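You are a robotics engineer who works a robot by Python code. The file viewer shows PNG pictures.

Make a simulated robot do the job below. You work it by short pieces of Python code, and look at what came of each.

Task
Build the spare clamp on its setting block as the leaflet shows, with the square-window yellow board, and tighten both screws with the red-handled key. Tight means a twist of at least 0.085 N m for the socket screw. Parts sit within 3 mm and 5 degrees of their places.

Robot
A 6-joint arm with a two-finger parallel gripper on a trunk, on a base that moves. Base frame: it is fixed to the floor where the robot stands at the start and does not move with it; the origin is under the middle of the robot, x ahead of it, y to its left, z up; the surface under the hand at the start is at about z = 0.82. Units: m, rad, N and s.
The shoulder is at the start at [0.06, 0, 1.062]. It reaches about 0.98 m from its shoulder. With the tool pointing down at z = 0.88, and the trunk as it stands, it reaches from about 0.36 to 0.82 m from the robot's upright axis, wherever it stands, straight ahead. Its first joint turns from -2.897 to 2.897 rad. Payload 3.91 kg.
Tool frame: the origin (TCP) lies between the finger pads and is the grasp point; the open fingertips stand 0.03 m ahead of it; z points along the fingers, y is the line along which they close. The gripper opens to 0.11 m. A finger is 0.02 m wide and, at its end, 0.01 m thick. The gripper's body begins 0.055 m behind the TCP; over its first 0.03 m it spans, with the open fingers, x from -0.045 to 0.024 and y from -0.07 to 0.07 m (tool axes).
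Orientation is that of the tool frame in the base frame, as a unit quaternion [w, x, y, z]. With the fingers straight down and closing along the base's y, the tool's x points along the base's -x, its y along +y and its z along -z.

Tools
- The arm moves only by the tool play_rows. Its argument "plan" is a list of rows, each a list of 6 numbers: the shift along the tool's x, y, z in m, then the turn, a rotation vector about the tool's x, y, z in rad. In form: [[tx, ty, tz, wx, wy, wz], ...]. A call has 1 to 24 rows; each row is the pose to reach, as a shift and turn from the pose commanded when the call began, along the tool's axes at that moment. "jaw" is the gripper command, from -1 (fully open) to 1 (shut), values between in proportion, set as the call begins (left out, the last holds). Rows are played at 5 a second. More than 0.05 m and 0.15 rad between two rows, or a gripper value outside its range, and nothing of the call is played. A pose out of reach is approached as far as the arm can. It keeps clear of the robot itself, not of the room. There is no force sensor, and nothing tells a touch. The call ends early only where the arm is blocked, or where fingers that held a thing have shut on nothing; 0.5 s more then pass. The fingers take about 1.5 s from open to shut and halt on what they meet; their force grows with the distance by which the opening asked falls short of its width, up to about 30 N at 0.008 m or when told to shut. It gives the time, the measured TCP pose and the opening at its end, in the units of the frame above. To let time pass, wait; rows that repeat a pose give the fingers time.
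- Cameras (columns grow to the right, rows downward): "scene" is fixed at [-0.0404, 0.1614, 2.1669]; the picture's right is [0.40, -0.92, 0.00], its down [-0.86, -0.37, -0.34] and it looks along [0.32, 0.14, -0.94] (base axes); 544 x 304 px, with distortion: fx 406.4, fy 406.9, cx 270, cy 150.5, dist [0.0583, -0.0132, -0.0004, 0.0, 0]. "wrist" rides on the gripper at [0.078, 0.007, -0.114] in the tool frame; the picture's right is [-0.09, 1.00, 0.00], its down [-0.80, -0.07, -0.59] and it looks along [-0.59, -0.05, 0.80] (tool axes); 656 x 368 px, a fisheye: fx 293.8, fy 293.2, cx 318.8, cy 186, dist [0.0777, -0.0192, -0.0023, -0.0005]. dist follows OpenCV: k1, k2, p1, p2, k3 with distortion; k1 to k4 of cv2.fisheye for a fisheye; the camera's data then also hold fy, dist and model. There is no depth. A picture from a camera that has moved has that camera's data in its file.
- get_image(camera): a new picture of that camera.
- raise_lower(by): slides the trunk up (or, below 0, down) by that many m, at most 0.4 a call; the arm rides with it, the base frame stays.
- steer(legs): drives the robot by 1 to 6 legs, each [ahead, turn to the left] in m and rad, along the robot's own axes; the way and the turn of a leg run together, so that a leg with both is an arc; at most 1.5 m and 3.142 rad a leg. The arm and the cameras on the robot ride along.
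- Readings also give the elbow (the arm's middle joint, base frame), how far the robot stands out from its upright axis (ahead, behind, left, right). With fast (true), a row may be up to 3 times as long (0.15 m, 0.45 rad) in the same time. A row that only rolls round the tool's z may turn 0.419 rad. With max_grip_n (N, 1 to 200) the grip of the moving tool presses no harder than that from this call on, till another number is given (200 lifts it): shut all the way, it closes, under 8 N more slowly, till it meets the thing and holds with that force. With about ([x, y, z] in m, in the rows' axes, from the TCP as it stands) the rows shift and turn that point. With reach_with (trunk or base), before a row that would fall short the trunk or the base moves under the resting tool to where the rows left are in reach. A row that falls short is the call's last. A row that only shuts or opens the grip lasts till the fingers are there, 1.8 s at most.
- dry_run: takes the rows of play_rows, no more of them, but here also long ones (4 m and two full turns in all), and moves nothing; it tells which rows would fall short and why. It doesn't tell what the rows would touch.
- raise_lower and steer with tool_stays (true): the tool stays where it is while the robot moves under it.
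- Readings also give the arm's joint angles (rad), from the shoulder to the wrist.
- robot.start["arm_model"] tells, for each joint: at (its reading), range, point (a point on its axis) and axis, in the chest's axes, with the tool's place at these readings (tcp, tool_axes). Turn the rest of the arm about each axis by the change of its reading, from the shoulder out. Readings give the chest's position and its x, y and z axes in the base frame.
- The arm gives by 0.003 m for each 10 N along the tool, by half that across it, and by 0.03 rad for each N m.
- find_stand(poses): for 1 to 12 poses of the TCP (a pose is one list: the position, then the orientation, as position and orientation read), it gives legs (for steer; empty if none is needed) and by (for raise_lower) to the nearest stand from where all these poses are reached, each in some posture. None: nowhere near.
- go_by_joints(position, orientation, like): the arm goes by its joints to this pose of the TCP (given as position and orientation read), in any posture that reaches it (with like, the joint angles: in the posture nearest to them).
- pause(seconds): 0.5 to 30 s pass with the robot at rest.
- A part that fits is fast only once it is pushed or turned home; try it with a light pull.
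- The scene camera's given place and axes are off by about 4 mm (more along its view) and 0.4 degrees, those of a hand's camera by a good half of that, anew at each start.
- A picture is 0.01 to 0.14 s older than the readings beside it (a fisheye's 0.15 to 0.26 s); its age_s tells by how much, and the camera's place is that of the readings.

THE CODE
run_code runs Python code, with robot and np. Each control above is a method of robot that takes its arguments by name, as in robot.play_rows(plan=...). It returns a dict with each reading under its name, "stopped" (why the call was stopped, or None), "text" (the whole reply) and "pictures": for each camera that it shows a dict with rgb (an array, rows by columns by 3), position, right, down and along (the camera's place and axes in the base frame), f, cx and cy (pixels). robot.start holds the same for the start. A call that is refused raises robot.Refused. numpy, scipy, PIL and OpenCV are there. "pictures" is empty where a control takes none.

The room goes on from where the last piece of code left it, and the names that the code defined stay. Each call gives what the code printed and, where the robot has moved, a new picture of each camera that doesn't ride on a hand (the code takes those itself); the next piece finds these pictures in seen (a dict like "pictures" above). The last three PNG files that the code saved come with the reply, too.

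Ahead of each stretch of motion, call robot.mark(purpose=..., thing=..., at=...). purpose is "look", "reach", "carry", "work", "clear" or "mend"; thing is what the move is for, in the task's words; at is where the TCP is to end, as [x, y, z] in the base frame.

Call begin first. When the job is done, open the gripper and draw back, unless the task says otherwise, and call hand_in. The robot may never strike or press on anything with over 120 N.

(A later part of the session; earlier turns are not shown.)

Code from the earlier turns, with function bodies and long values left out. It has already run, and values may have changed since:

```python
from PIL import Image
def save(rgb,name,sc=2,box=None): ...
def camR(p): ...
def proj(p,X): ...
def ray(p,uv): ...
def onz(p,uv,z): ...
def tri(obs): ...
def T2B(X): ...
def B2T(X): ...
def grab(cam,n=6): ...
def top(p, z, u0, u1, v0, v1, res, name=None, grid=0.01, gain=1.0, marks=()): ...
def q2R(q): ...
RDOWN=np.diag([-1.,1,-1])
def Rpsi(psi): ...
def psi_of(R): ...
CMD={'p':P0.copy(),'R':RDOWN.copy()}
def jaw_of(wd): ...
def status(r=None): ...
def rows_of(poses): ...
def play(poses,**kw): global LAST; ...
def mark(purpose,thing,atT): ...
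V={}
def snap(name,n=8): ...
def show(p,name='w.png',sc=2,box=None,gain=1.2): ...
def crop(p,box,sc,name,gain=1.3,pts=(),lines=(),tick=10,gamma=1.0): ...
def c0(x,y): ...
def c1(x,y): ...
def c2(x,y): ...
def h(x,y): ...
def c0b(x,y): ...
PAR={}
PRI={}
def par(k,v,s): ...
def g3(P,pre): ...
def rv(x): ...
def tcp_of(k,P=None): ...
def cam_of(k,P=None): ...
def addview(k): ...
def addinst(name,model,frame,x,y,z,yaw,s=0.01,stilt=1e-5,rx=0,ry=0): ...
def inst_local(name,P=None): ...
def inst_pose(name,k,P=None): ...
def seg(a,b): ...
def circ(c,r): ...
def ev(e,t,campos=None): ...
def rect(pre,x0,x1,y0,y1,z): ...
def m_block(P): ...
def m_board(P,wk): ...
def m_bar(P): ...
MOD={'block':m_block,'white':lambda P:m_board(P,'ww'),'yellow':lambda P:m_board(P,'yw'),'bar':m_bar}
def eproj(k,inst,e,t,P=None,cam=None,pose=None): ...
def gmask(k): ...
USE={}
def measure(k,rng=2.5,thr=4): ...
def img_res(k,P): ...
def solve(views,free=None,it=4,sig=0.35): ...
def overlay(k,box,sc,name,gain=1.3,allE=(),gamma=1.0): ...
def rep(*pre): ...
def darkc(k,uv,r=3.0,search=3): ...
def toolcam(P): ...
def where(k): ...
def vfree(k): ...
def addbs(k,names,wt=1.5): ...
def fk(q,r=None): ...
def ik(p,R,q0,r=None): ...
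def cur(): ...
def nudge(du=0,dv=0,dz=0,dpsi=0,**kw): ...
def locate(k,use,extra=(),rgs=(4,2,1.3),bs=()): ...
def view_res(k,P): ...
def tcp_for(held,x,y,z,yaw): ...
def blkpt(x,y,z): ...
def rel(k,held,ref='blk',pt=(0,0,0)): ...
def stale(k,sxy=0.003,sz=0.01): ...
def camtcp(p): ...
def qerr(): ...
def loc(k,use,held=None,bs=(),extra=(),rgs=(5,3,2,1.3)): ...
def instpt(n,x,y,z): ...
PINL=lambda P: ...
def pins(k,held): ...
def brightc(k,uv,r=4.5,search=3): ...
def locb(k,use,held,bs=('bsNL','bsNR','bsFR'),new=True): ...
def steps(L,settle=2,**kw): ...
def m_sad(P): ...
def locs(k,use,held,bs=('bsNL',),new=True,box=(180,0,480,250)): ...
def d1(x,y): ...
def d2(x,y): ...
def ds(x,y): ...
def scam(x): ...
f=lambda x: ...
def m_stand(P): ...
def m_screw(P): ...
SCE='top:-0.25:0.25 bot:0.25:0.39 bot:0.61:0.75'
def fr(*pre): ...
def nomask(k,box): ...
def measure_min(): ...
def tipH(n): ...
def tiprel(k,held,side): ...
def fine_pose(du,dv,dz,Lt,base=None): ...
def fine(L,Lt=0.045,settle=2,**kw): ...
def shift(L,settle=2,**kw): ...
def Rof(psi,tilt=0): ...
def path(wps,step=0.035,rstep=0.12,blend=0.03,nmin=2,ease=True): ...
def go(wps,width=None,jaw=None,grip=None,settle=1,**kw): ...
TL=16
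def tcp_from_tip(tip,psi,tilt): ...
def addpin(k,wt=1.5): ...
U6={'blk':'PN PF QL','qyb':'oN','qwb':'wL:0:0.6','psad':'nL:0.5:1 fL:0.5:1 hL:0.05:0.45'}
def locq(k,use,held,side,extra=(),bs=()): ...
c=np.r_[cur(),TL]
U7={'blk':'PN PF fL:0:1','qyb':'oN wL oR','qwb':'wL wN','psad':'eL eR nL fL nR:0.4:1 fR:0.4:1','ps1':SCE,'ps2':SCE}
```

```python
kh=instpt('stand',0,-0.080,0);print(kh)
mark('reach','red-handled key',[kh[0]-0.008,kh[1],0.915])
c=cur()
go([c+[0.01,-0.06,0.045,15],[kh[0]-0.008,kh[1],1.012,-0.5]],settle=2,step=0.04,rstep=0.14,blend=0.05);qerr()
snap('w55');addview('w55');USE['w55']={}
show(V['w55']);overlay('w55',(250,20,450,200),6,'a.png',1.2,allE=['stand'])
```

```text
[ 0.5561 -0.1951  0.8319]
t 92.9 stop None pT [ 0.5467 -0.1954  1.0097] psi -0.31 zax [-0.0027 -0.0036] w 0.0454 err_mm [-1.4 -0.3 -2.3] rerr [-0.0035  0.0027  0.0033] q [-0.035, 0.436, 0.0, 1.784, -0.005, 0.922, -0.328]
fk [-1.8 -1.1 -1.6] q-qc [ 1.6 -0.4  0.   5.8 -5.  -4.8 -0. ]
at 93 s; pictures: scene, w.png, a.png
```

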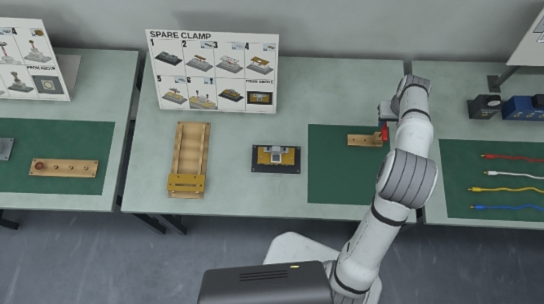

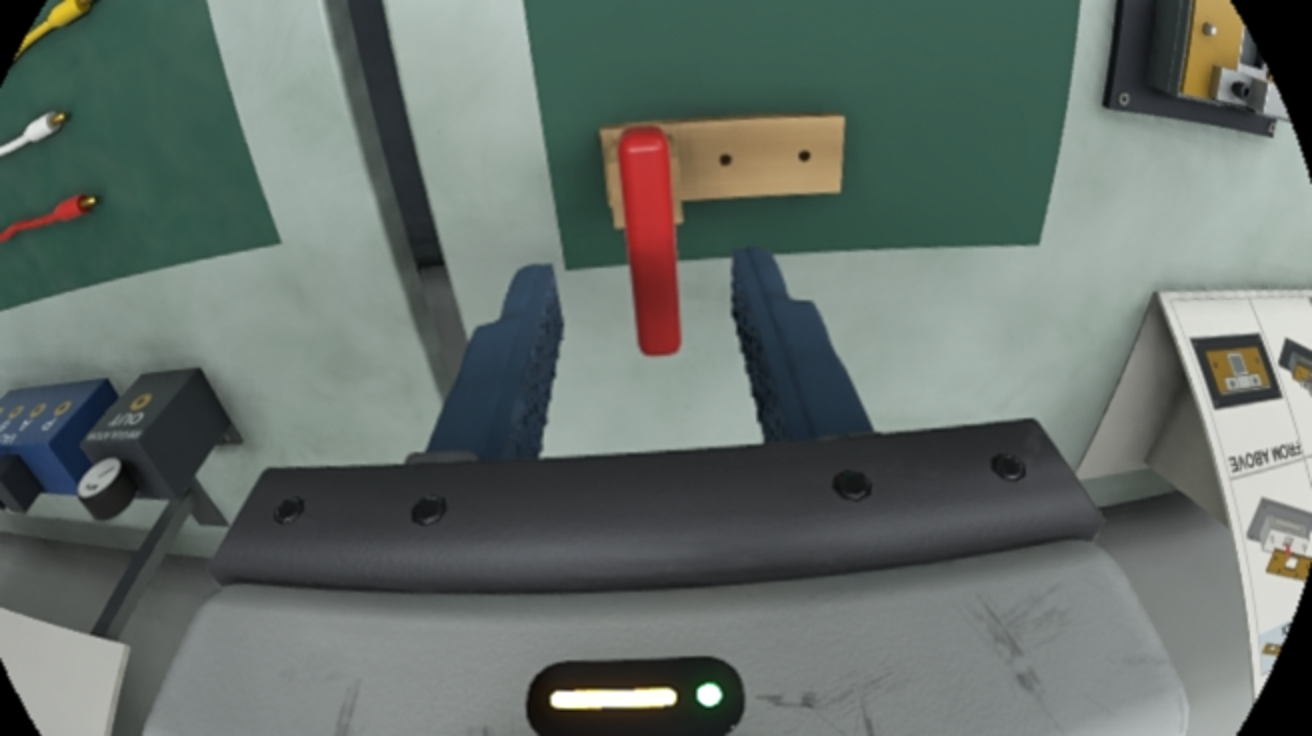

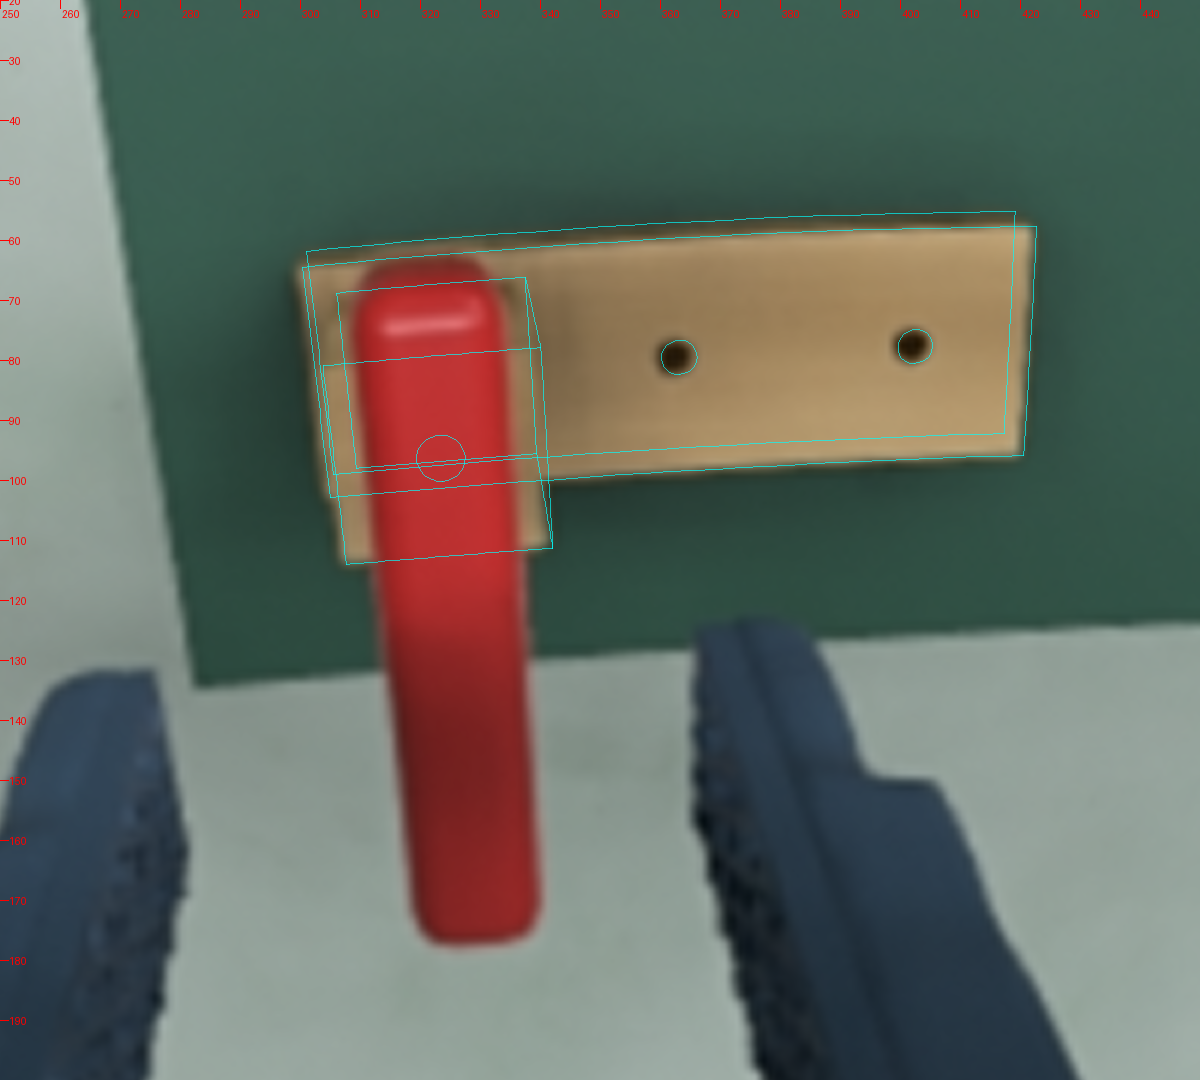

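```python
for k,v in dict(H_l=0.040,H_w=0.007,H_h=0.010,H_r=0.0045,H_s=0.0026).items():par(k,v,0.002)
par('H_L',0.102,0.01)
def m_key(P):
    r=P['H_r'];hs=np.array([P['H_l'],P['H_w'],P['H_h']])-r;E={}
    for ax in range(3):
        o=[i for i in range(3) if i!=ax]
        for s1 in(1,-1):
            for s2 in(1,-1):
                a=np.zeros(3);a[o[0]]=s1*hs[o[0]];a[o[1]]=s2*hs[o[1]];b=a.copy();a[ax]=-hs[ax];b[ax]=hs[ax]
                for sd in(1,-1):E['xyz'[ax]+'pm'[s1<0]+'pm'[s2<0]+'+-'[sd<0]]=('y',a,b,r,sd)
    for sd in(1,-1):E['s'+'+-'[sd<0]]=('y',np.zeros(3),np.array([0,0,-0.1]),P['H_s'],sd)
    E['tip']=circ([0,0,-P['H_L']],P['H_s'])
    return E
MOD['key']=m_key
def sil(k,inst):
    E=m_key(PAR);o,R=inst_pose(inst,k);cl=(cam_of(k)['position']-o)@R;out=[]
    for nm,e in E.items():
        if nm[0] not in 'xyz':continue
        n=np.cross(e[2]-e[1],e[1]-cl)*e[4];oo=[i for i in range(3) if i!='xyz'.index(nm[0])]
        if n[oo[0]]*e[1][oo[0]]>0 and n[oo[1]]*e[1][oo[1]]>0:out.append(nm)
    return ' '.join(out)
addinst('key','key','T',0.556,-0.195,0.938,-0.5,s=0.003,stilt=0.015)
USE['w55']={'stand':'oN:0.35:1 oF:0.35:1 oL h1 h2 tF:0:0.14 tF:0.86:1 tR:0.7:1 tL:0.7:1','blk':'QR:0.6:1','key':sil('w55','key')}
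addbs('w55',['bsFR'])
USE['w1']['key']=sil('w1','key')+' s+:0.2:0.6 s-:0.2:0.6';USE['w2']['key']=sil('w2','key')+' s+:0.42:0.6 s-:0.42:0.6'
USE['w1']['stand']+=' vN vF';USE['w2']['stand']+=' vN vF'
nomask('w48',(320,180,334,222));USE['w48']['key']='s+:0.38:0.58 s-:0.38:0.58';USE['w48']['stand']+=' tL tR'
KV=['w1','w2','w48','w55']
for rg in(3,2,1.3,1.3):
    for k in KV:measure(k,rg if k=='w55' else min(rg,2))
    o=solve(KV,vfree('w55')+vfree('w48')+fr('key_','H_','K_p'))
print(o);rep('key_','H_','K_');where('w55')
overlay('w55',(250,20,450,200),6,'a.png',1.2);overlay('w1',(0,200,110,310),9,'b.png',1.3);overlay('w48',(290,150,370,230),10,'c.png',1.3,allE=['stand'])
```

```text
bsFR [-1.  -1.4]
{'w1': (349, 0.22), 'w2': (349, 0.21), 'w48': (113, 0.1), 'w55': (106, 0.22)}
K_w 20.14(0.08)  K_e 20.10(0.14)  K_pw 14.82(0.11)  K_py -80.39(0.20)  K_ph 43.14(0.22)  K_hr 2.97(0.07)  H_l 39.86(0.37)  H_w 7.92(0.07)  H_h 10.19(0.43)  H_r 5.87(1.47)  H_s 2.44(0.07)  H_L 102.00(10.00)  key_x 553.23(0.19)  key_y -193.28(0.17)  key_z 938.79(0.15)  key_yaw -0.42(0.14)  key_rx -29.33(10.34)  key_ry -20.69(4.18)
w55 tcp [ 546.35 -195.04 1010.62] psi -0.41 tip [ 546.27 -195.12  980.62] err [-1.76  0.1  -1.38] rerr [-2.8  2.4  1.5]
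at 93 s; pictures: a.png, b.png, c.png
```

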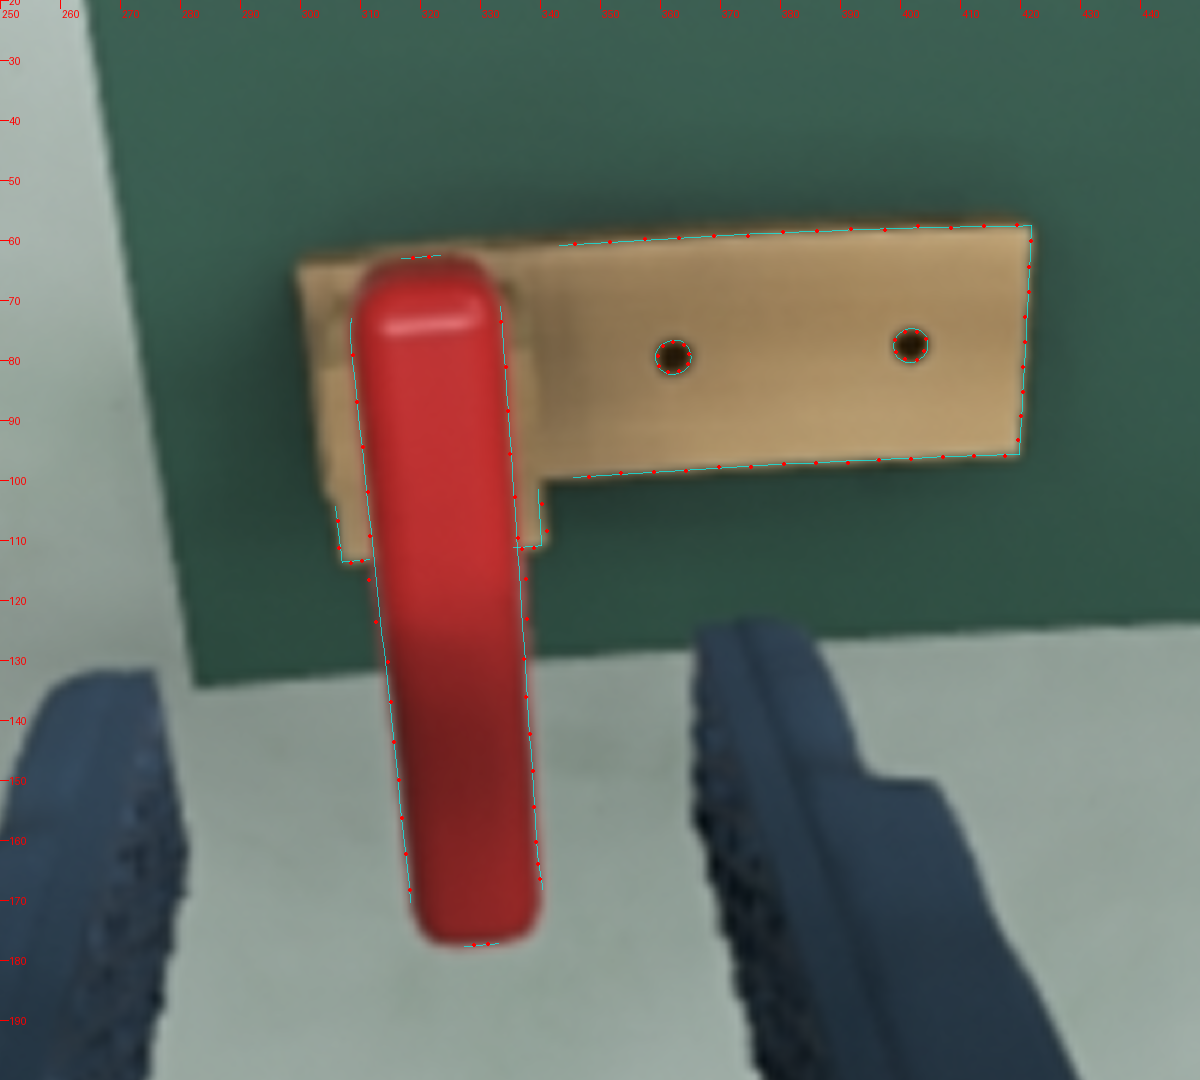

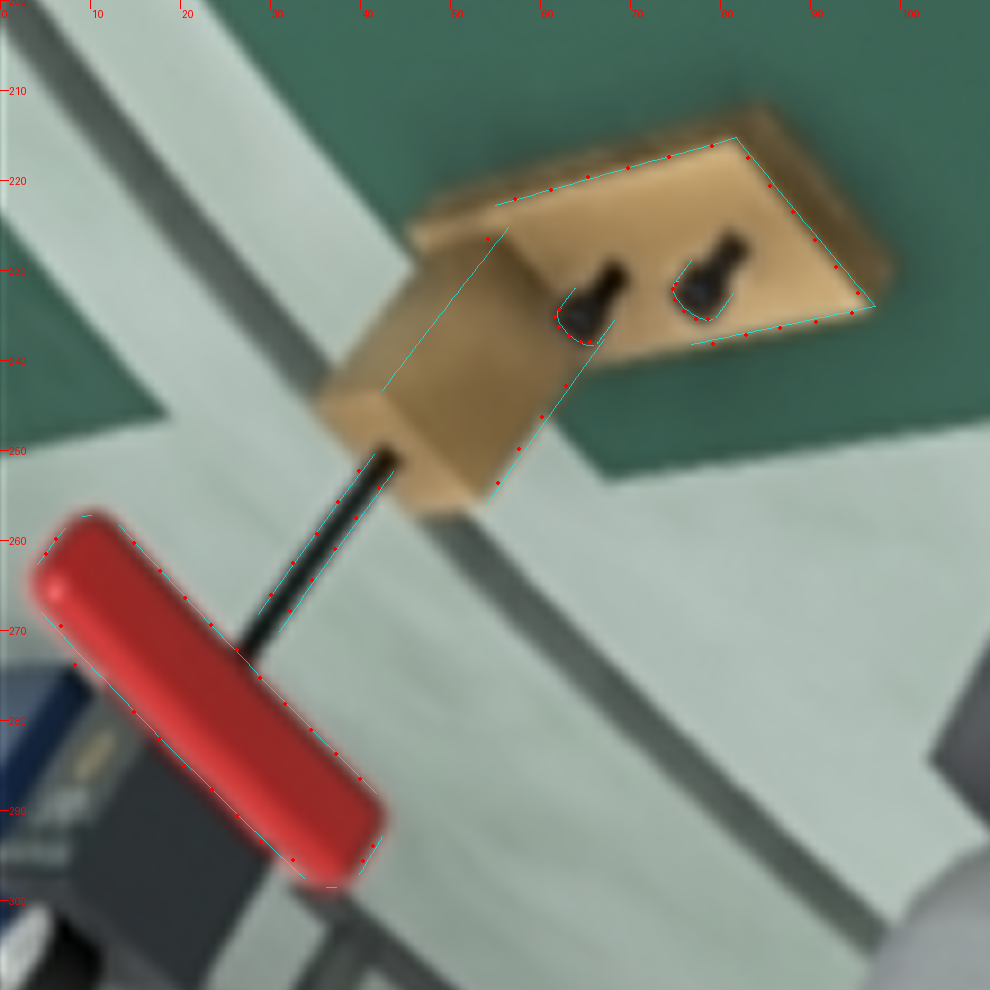

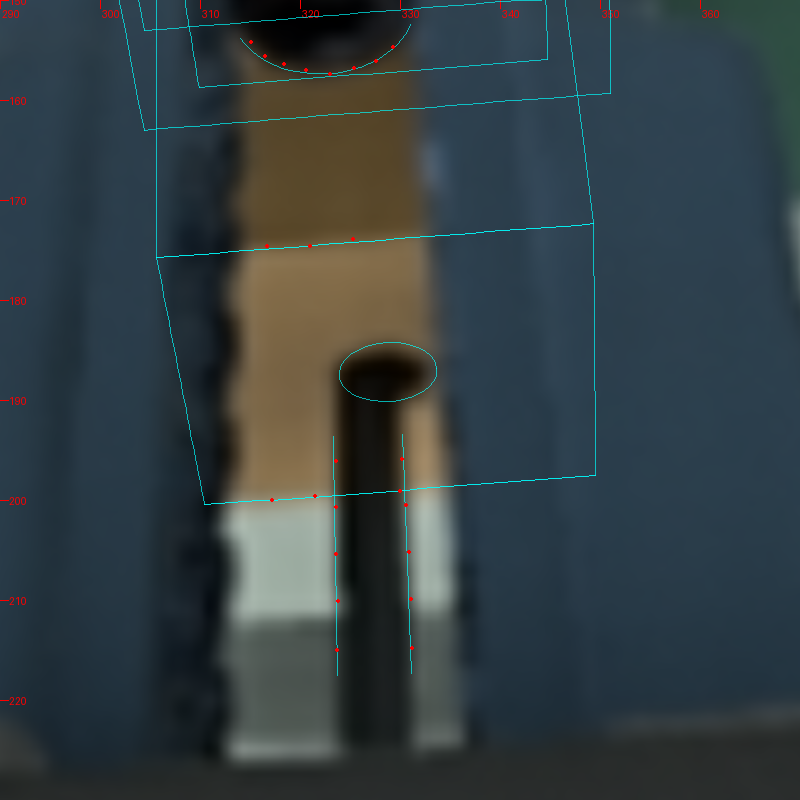

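```python
KEY0={n:PAR[n] for n in PAR if n.startswith('key_')}
Rg=Rof(-0.5,1.2)
g=np.r_[np.array([PAR['key_x'],-0.1945,PAR['key_z']])+B2T(Rg@np.array([0.007,0,0.025])),-0.5,1.2];print(g)
mark('reach','red-handled key',g)
go([g+[0.0005,0.0005,0,0,0]],settle=3,step=0.022,width=0.036);qerr()
snap('w56');addview('w56')
locate('w56',{'stand':'oN:0.35:1 oF:0.55:1 oL h1 h2'},rgs=(5,3,2,1.3))
show(V['w56']);overlay('w56',(250,40,480,230),6,'a.png',1.2,allE=['stand'])
USE['w56']['key']=sil('w56','key');overlay('w56',(270,70,380,235),7,'b.png',1.2)
```

```text
[ 0.5468 -0.1944  0.9137 -0.5     1.2   ]
t 94.9 stop None pT [ 0.5489 -0.193   0.9138] psi -0.53 zax [ 0.022  -0.0022] w 0.0363 err_mm [1.7 0.9 0.1] rerr [-0.002  -0.001  -0.0006] q [-0.035, 0.578, 0.0, 1.864, 0.009, 0.679, -0.337]
fk [ 0.7 -0.8 -0.8] q-qc [ 0.6  2.9  0.  -2.7 -1.7 -0.6  0.3]
{'w56': (64, 0.21)}
w56 tcp [ 548.41 -194.07  913.72] psi -0.43 tip [ 549.07 -194.17  883.73] err [ 1.15 -0.13  0.07] rerr [-3.2 -1.2  1.1]
at 95 s; pictures: scene, w.png, a.png, b.png
```

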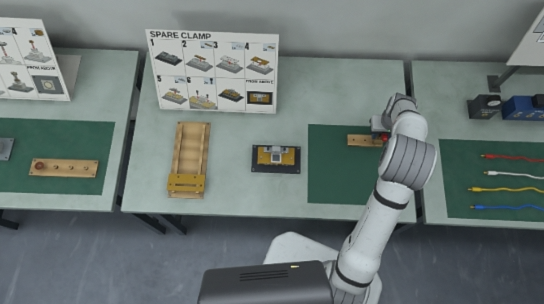

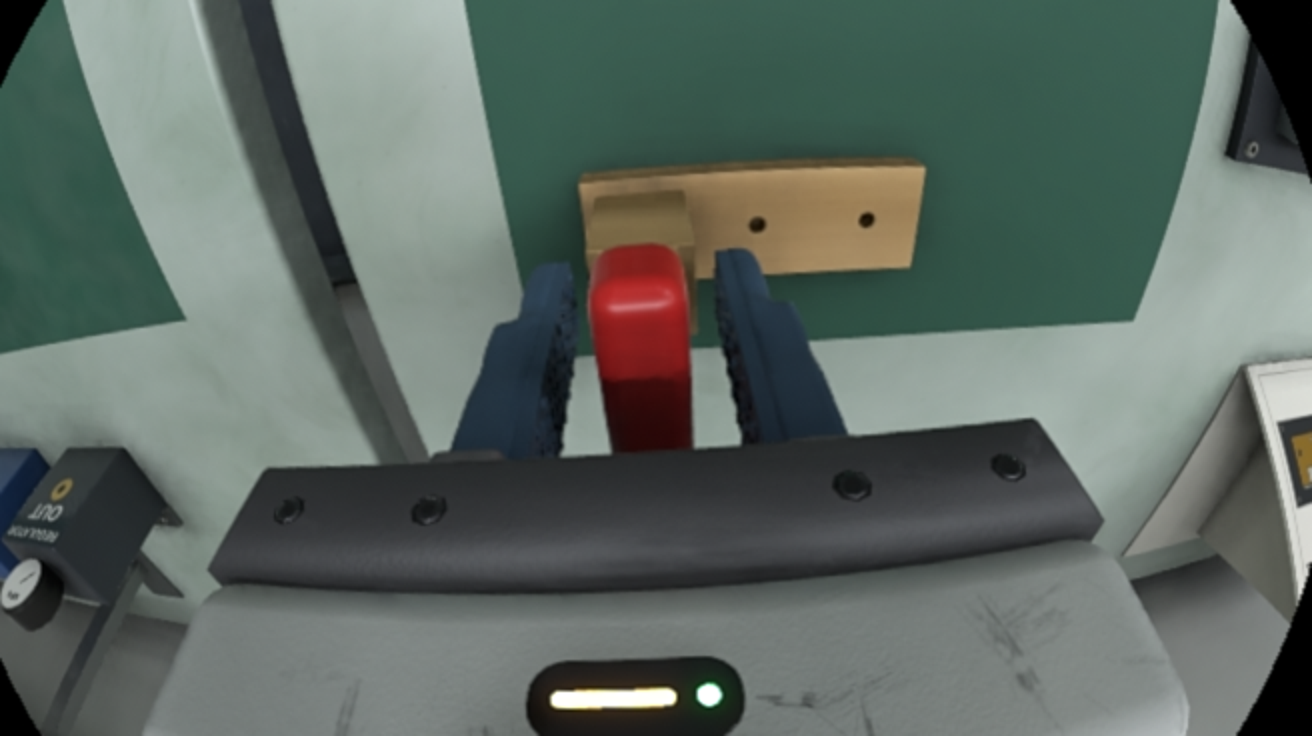

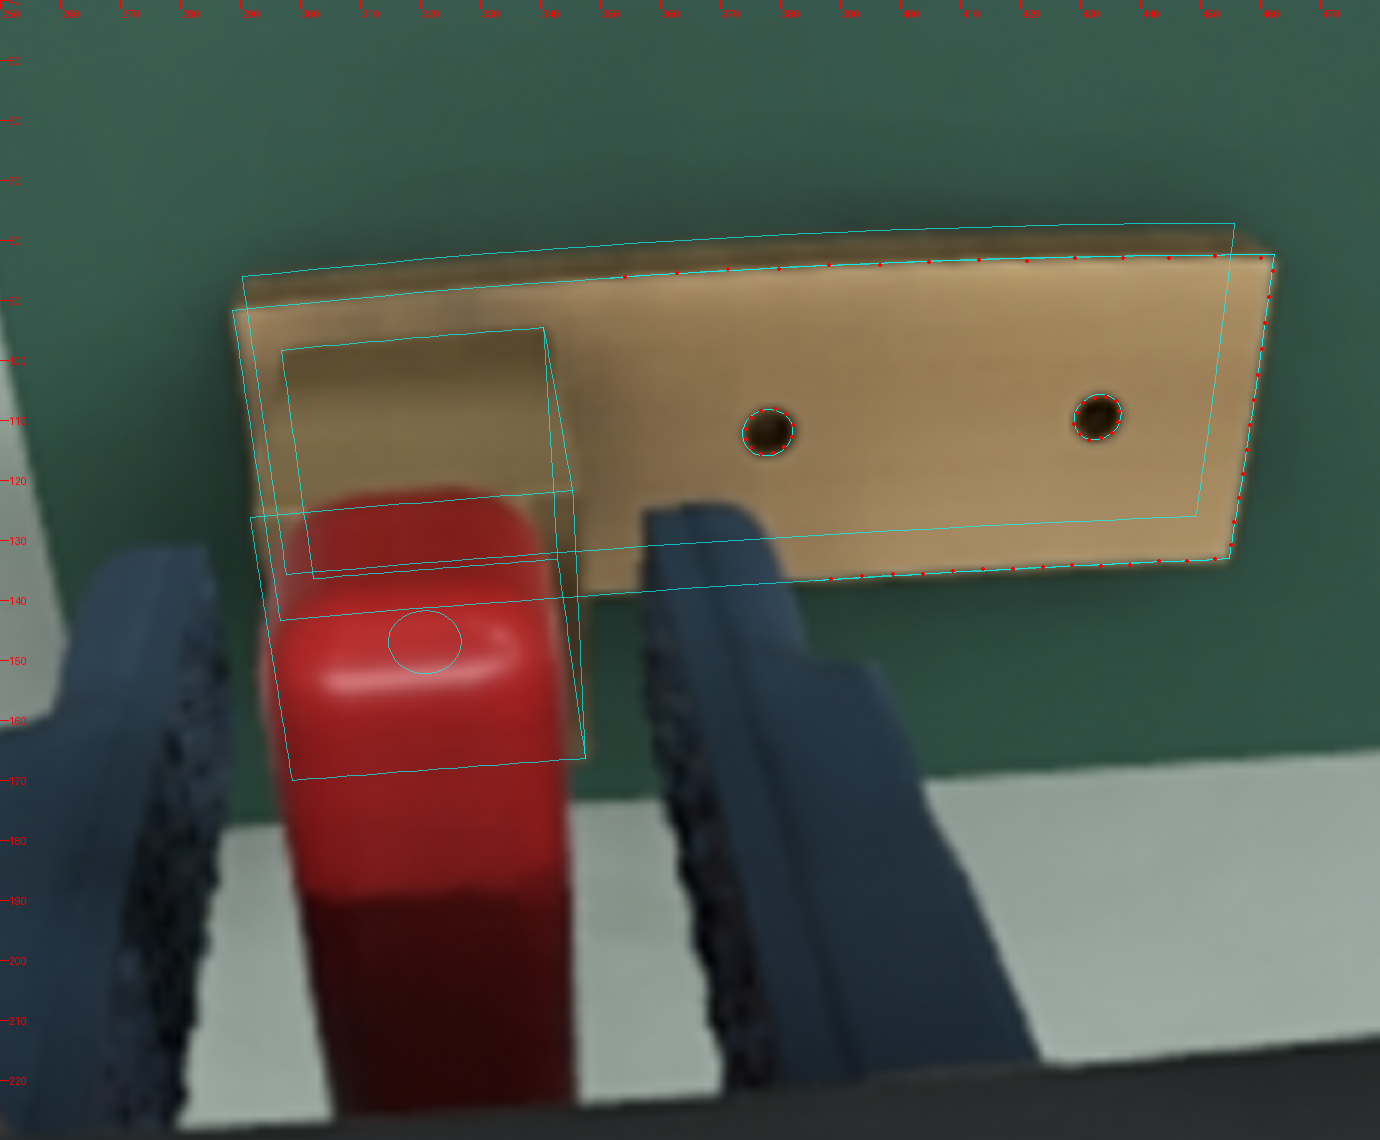

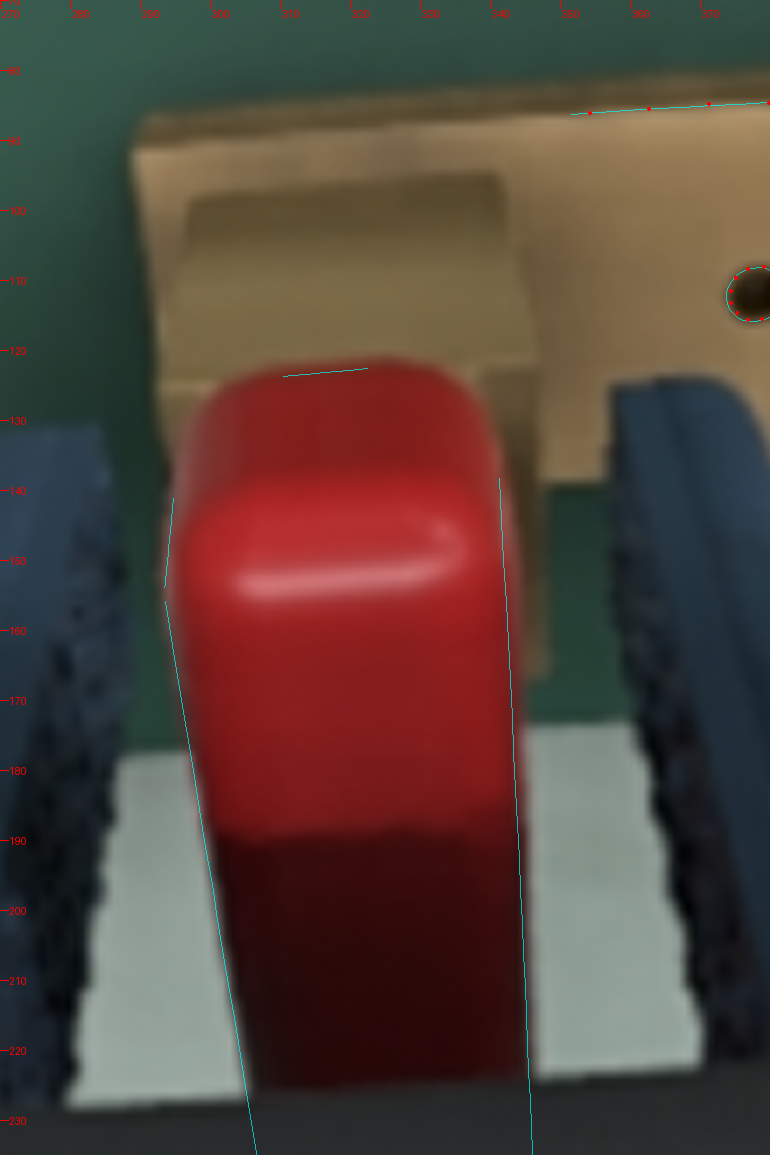

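```python
shift([(-3.2,-0.3,0)],settle=0)
shift([(0,0,0)],settle=0,jaw=1,max_grip_n=25)
snap('w57');addview('w57')
locate('w57',{'stand':'oN:0.35:1 oF:0.55:1 oL h1 h2 bN'},rgs=(5,3,2,1.3))
t,R=tcp_of('w57');H=R@RDOWN;o=(T2B(g3(PAR,'key_'))-t)@H;print(o,(T2B(instpt('key',0,0,-0.102))-t)@H)
addinst('hk','key','H',o[0],0,o[2],0,s=0.001,stilt=0.01)
GR_CMD=dict(CMD);GR_TCP=tcp_of('w57')
USE['w57']['hk']=sil('w57','hk')+' tip';overlay('w57',(270,70,380,235),7,'b.png',1.2)
```

```text
t 95.4 stop None pT [ 0.5466 -0.1946  0.9133] psi -0.53 zax [ 0.022  -0.0022] w 0.0363 err_mm [ 2.5 -0.4 -0.4] rerr [-0.002  -0.001  -0.0006] q [-0.033, 0.571, 0.0, 1.873, 0.009, 0.675, -0.339]
fk [ 1.2 -0.7  0.6] q-qc [-0.   0.5  0.  -3.1 -1.9 -0.1  1.1]
t 96.6 stop None pT [ 0.5463 -0.1949  0.9137] psi -0.53 zax [ 0.022  -0.0022] w 0.0154 err_mm [ 2.2 -0.6  0. ] rerr [-0.002  -0.001  -0.0006] q [-0.033, 0.569, 0.0, 1.874, 0.009, 0.675, -0.34]
fk [ 1.2 -0.7  1.3] q-qc [-0.  -1.2  0.  -2.5 -1.9  0.1  0.1]
{'w57': (73, 0.21)}
w57 tcp [ 545.29 -194.11  914.25] psi -0.38 tip [ 545.95 -194.23  884.26] err [1.23 0.13 0.6 ] rerr [-3.7 -1.   2.1]
[0.0085 0.0008 0.0244] [ 0.0084 -0.0018 -0.0776]
at 97 s; pictures: scene, b.png
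```

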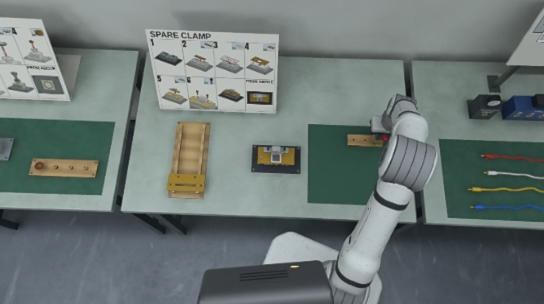

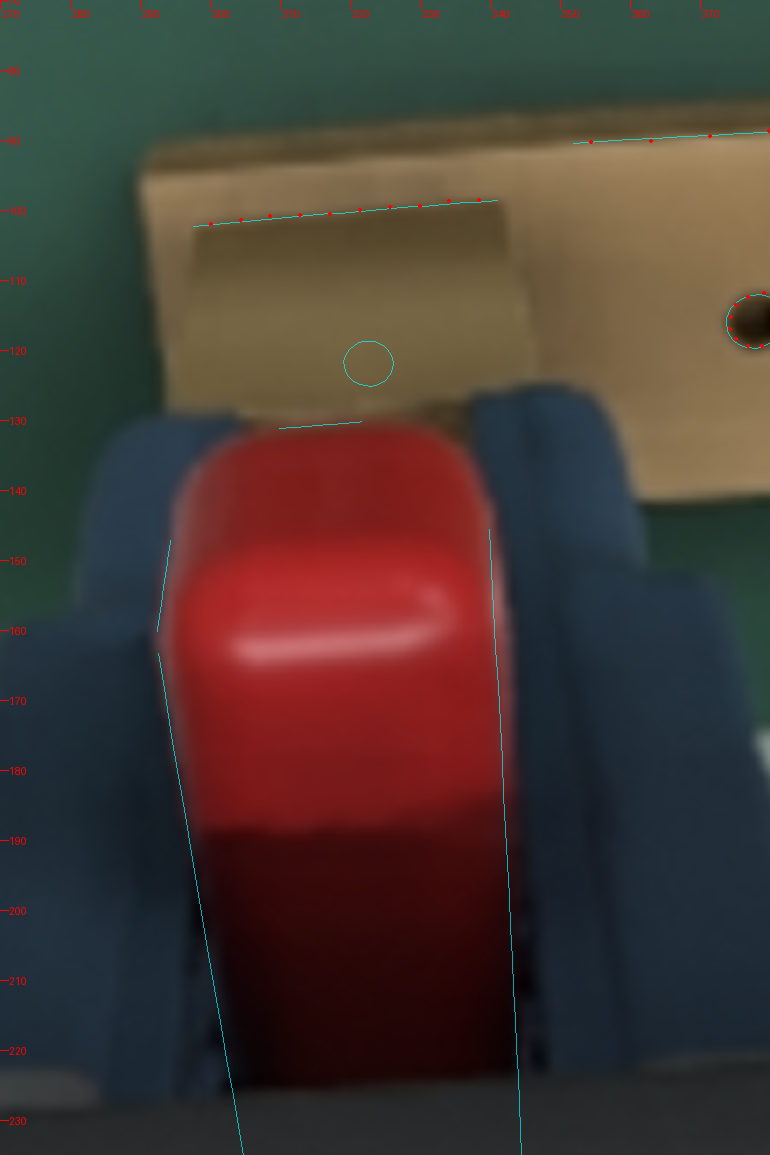

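```python
mark('carry','red-handled key',[0.498,0.135,0.955])
ax=-B2T(CMD['R'][:,2])
shift([tuple(ax*s) for s in(4,12,24,38,51,58)],settle=2)
snap('w58',12);addview('w58')
locate('w58',{'stand':'oN oF:0.35:1 oL h1 h2 bN tN'},rgs=(5,3,2,1.3))
USE['w58']['hk']=sil('w58','hk')+' tip';overlay('w58',(280,70,370,160),11,'b.png',1.4,allE=['stand']);crop(V['w58'],(300,100,345,140),22,'c.png',1.6,gamma=0.8)
S58=grab('scene');crop(S58,(340,90,420,160),12,'a.png',1.0)
```

```text
t 98.3 stop None pT [ 0.5421 -0.1934  0.9701] psi -0.53 zax [ 0.022  -0.0022] w 0.0154 err_mm [-0.7  0.8 -1.5] rerr [-0.002  -0.001  -0.0006] q [-0.033, 0.473, 0.0, 1.85, 0.009, 0.798, -0.339]
fk [-0.4  0.6 -0.7] q-qc [-1.  -0.3  0.   2.8 -0.7 -3.   0.3]
{'w58': (75, 0.22)}
w58 tcp [ 543.06 -193.73  970.17] psi -0.36 tip [ 543.68 -193.86  940.18] err [ 0.21  0.51 -1.47] rerr [-4.3  0.1  2.4]
at 98 s; pictures: scene, b.png, c.png, a.png
```

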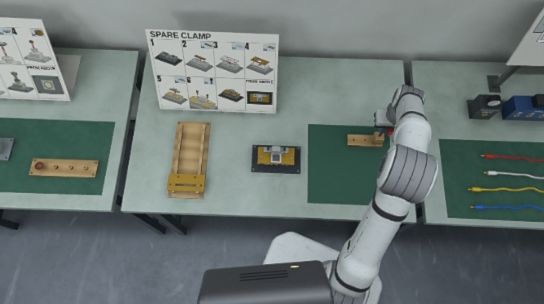

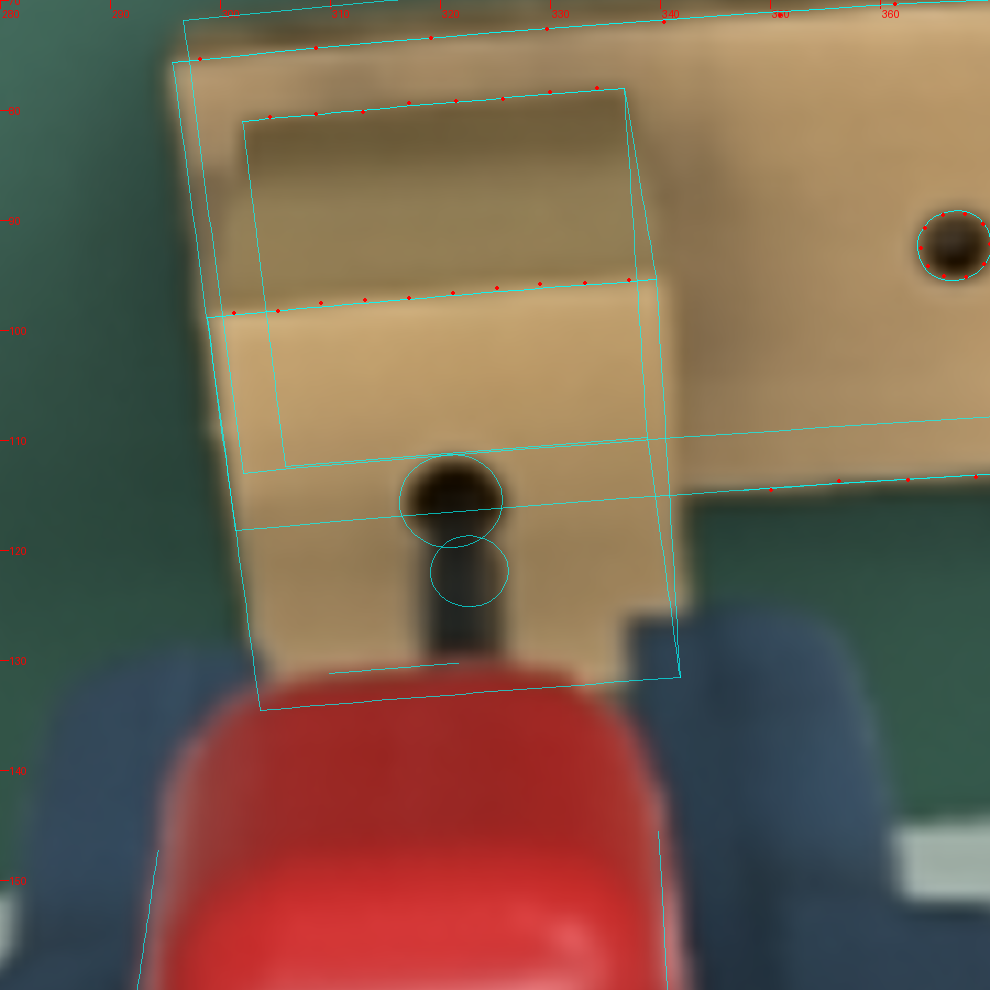

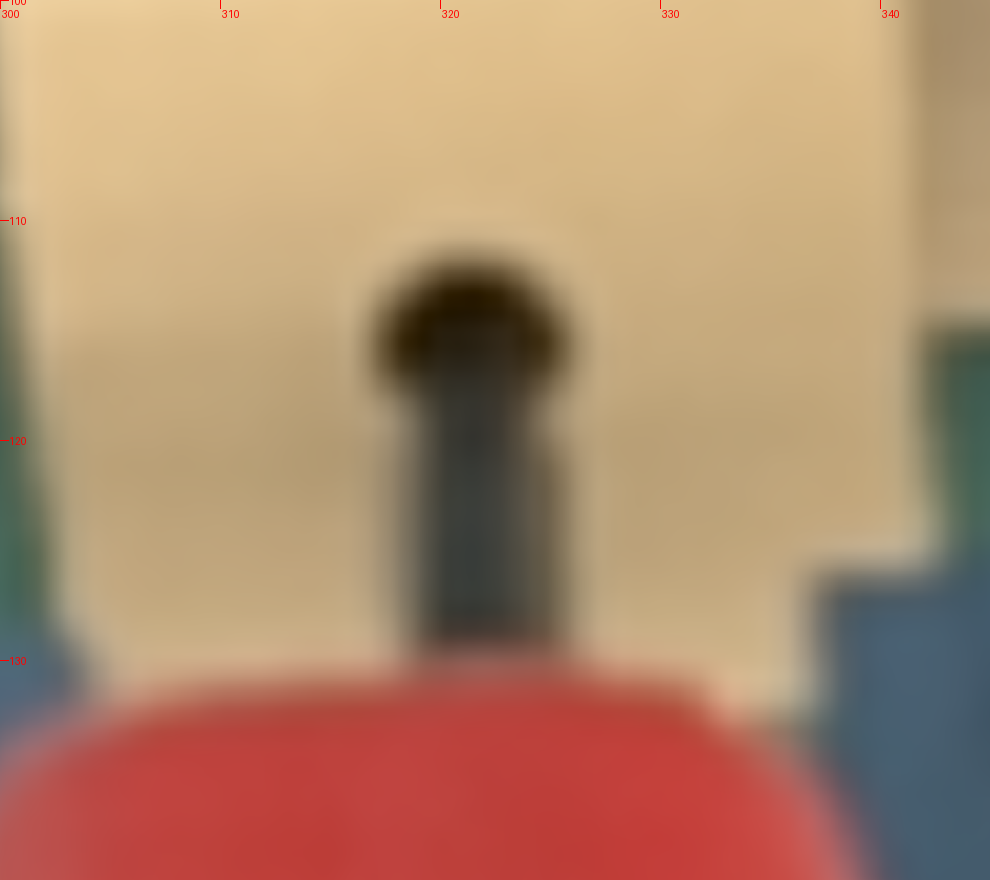

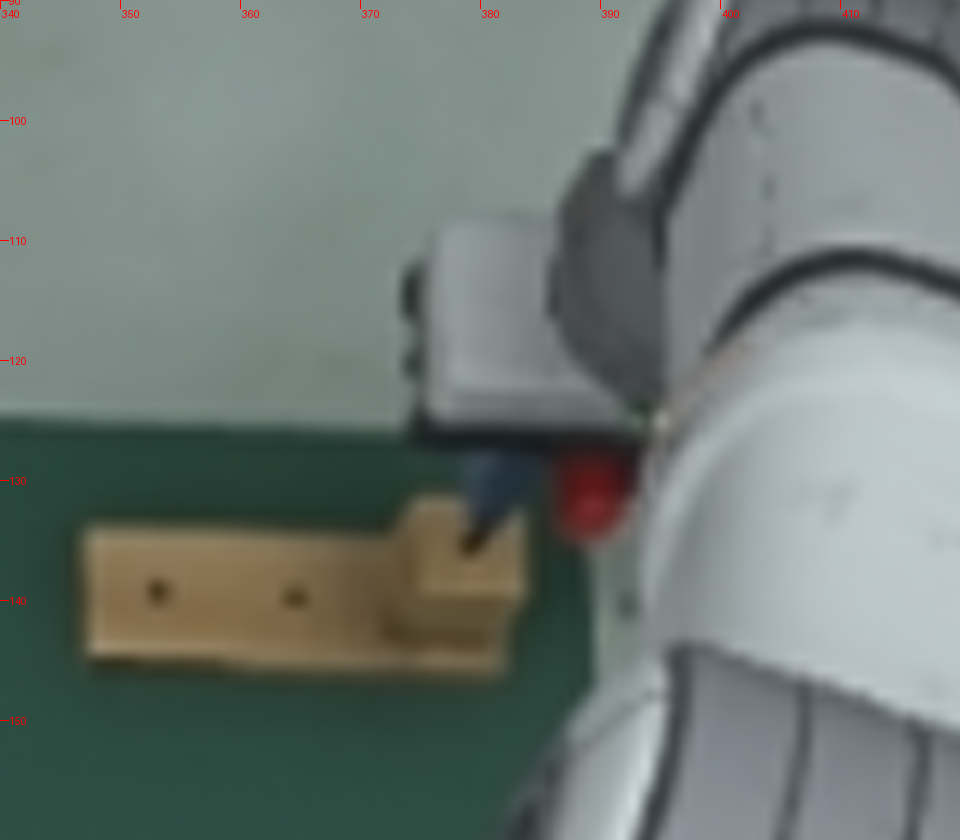

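```python
c=np.r_[cur(),1.2]
go([c+[0,0,0.02,0,0],c+[-0.025,0.06,0.026,0,-1.2]],settle=1,step=0.028,blend=0.008)
snap('w59',16);addview('w59');stale('w59')
USE['w59']={'hk':sil('w58','hk')+' tip'};overlay('w59',(280,70,370,160),11,'b.png',1.4);crop(V['w59'],(300,100,345,140),22,'c.png',1.6,gamma=0.8)
S59=grab('scene');crop(S59,(330,90,410,160),12,'a.png',1.0)
```

```text
t 99.7 stop None pT [ 0.5207 -0.1325  0.9984] psi -0.42 zax [0.0043 0.0012] w 0.0154 err_mm [2.9 1.7 0.8] rerr [ 0.0012 -0.0043  0.0014] q [-0.138, 0.361, 0.0, 1.943, 0.005, 0.836, -0.232]
at 100 s; pictures: scene, b.png, c.png, a.png
```

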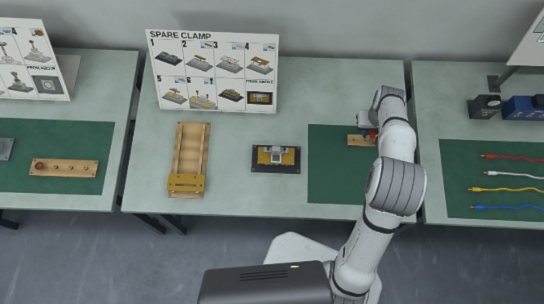

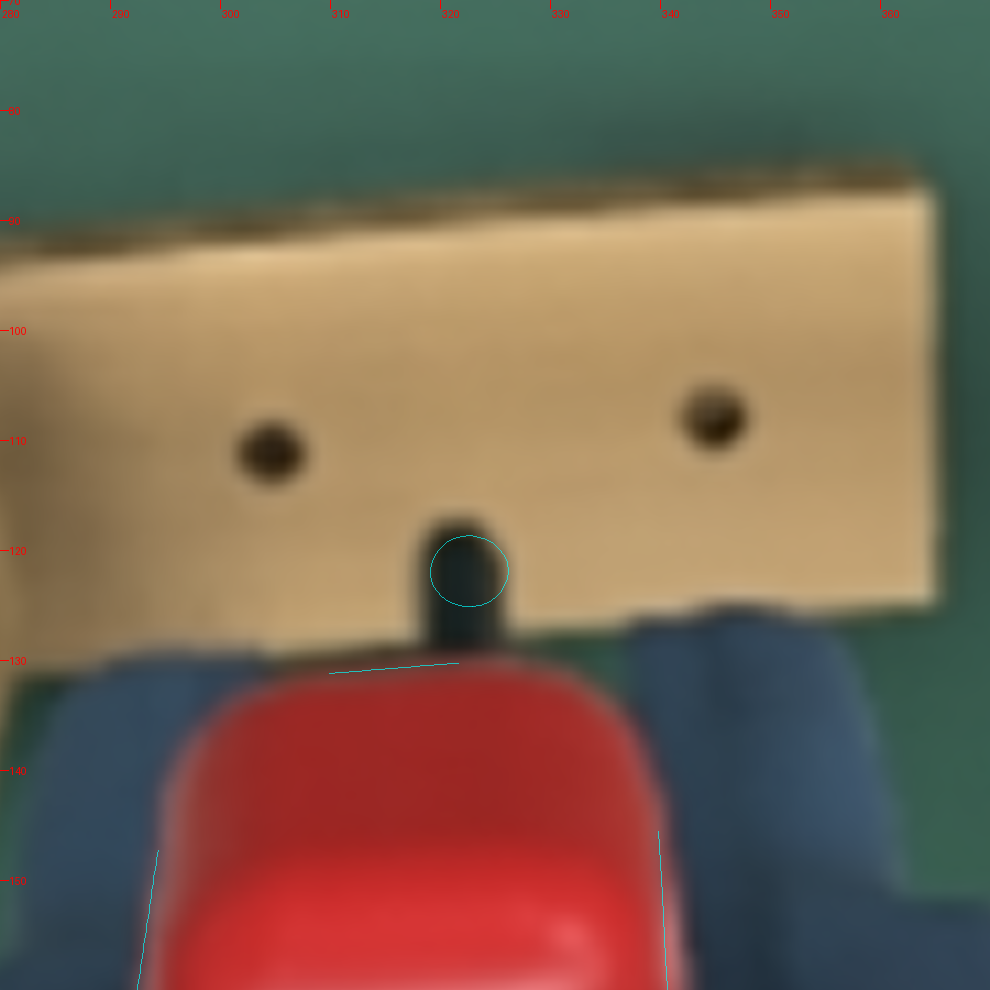

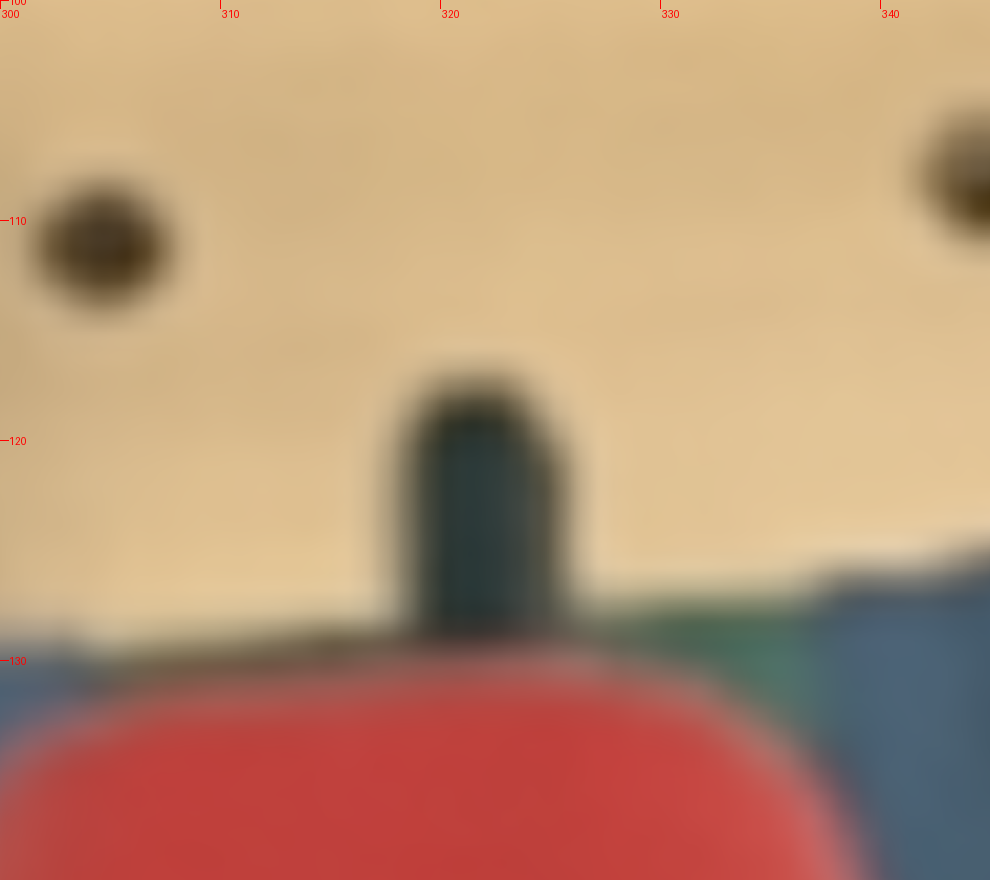

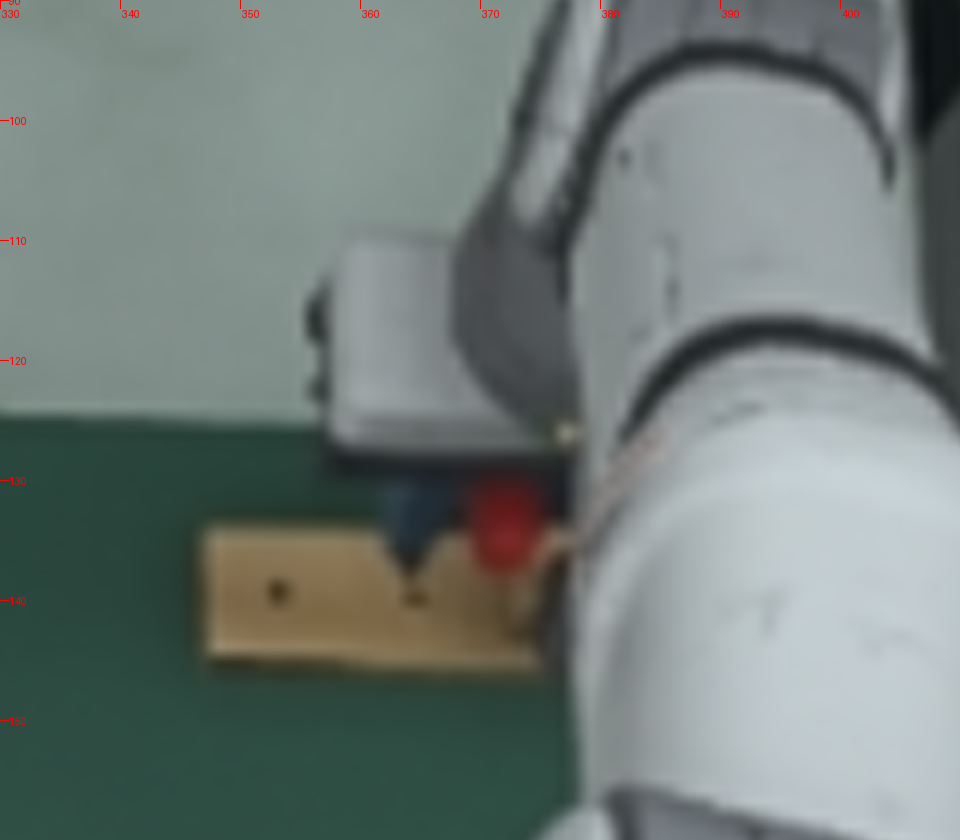

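```python
def m_key2(P):
    E=m_key(P);E['end']=seg([-P['H_f'],-0.0016,-P['H_L']],[-P['H_f'],0.0016,-P['H_L']]);return E
par('H_f',0.0022,1e-5);MOD['key']=m_key2
PAR['H_L']=0.1055;PRI['H_L']=(0.1055,0.002);PRI['hk_x']=(0.0085,0.0004);PRI['hk_ry']=(0.001,0.004);PRI['hk_z']=(0.0244,0.0003);PRI['hk_yaw']=(0,0.003)
nomask('w59',(285,110,350,222))
HK='s+:0.86:1 s-:0.86:1 end '+sil('w58','hk')
locate('w59',{'hk':HK},extra=['hk_','H_L','H_s'],rgs=(2,1.3,1.3))
print(instpt('hk',0,0,-PAR['H_L']))
overlay('w59',(290,100,355,165),15,'b.png',1.4)
def sockview(k,inst,n=300,R=0.006):
    c=g3(PAR,inst+'_');im=top(cam_of(k),c[2],c[0]-R,c[0]+R,c[1]-R,c[1]+R,2*R/n)[:n,:n]@np.array([.3,.55,.15],np.float32)
    yy,xx=np.mgrid[:n,:n];m=np.hypot(yy-n/2,xx-n/2)<n/2*0.0038/R;lo,hi=im[m].min(),im[m].max()
    return np.clip((im-lo)/(hi-lo+1e-6)*230,0,255)
rows=[np.hstack([sockview(*a) for a in r]) for r in([('w33','sc1'),('w34','sc1'),('w44','ps1'),('w54','ps1')],[('w33','sc2'),('w34','sc2'),('w46','sc2'),('w54','ps2')])]
Image.fromarray(np.vstack(rows).astype(np.uint8)).save('a.png')
```

```text
{'w59': (14, 0.18)}
w59 tcp [ 520.74 -132.54  998.4 ] psi -0.42 tip [ 520.87 -132.51  968.4 ] err [2.9  1.69 0.76] rerr [ 1.2 -4.3  1.4]
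H_s 2.49(0.14)  H_L 104.31(1.02)  hk_x 8.20(0.17)  hk_y 0.11(0.11)  hk_z 24.43(0.28)  hk_yaw 0.04(0.16)  hk_rx -5.42(1.84)  hk_ry 0.24(3.52)
[ 0.0082 -0.0005 -0.0799]
at 100 s; pictures: b.png, a.png
```

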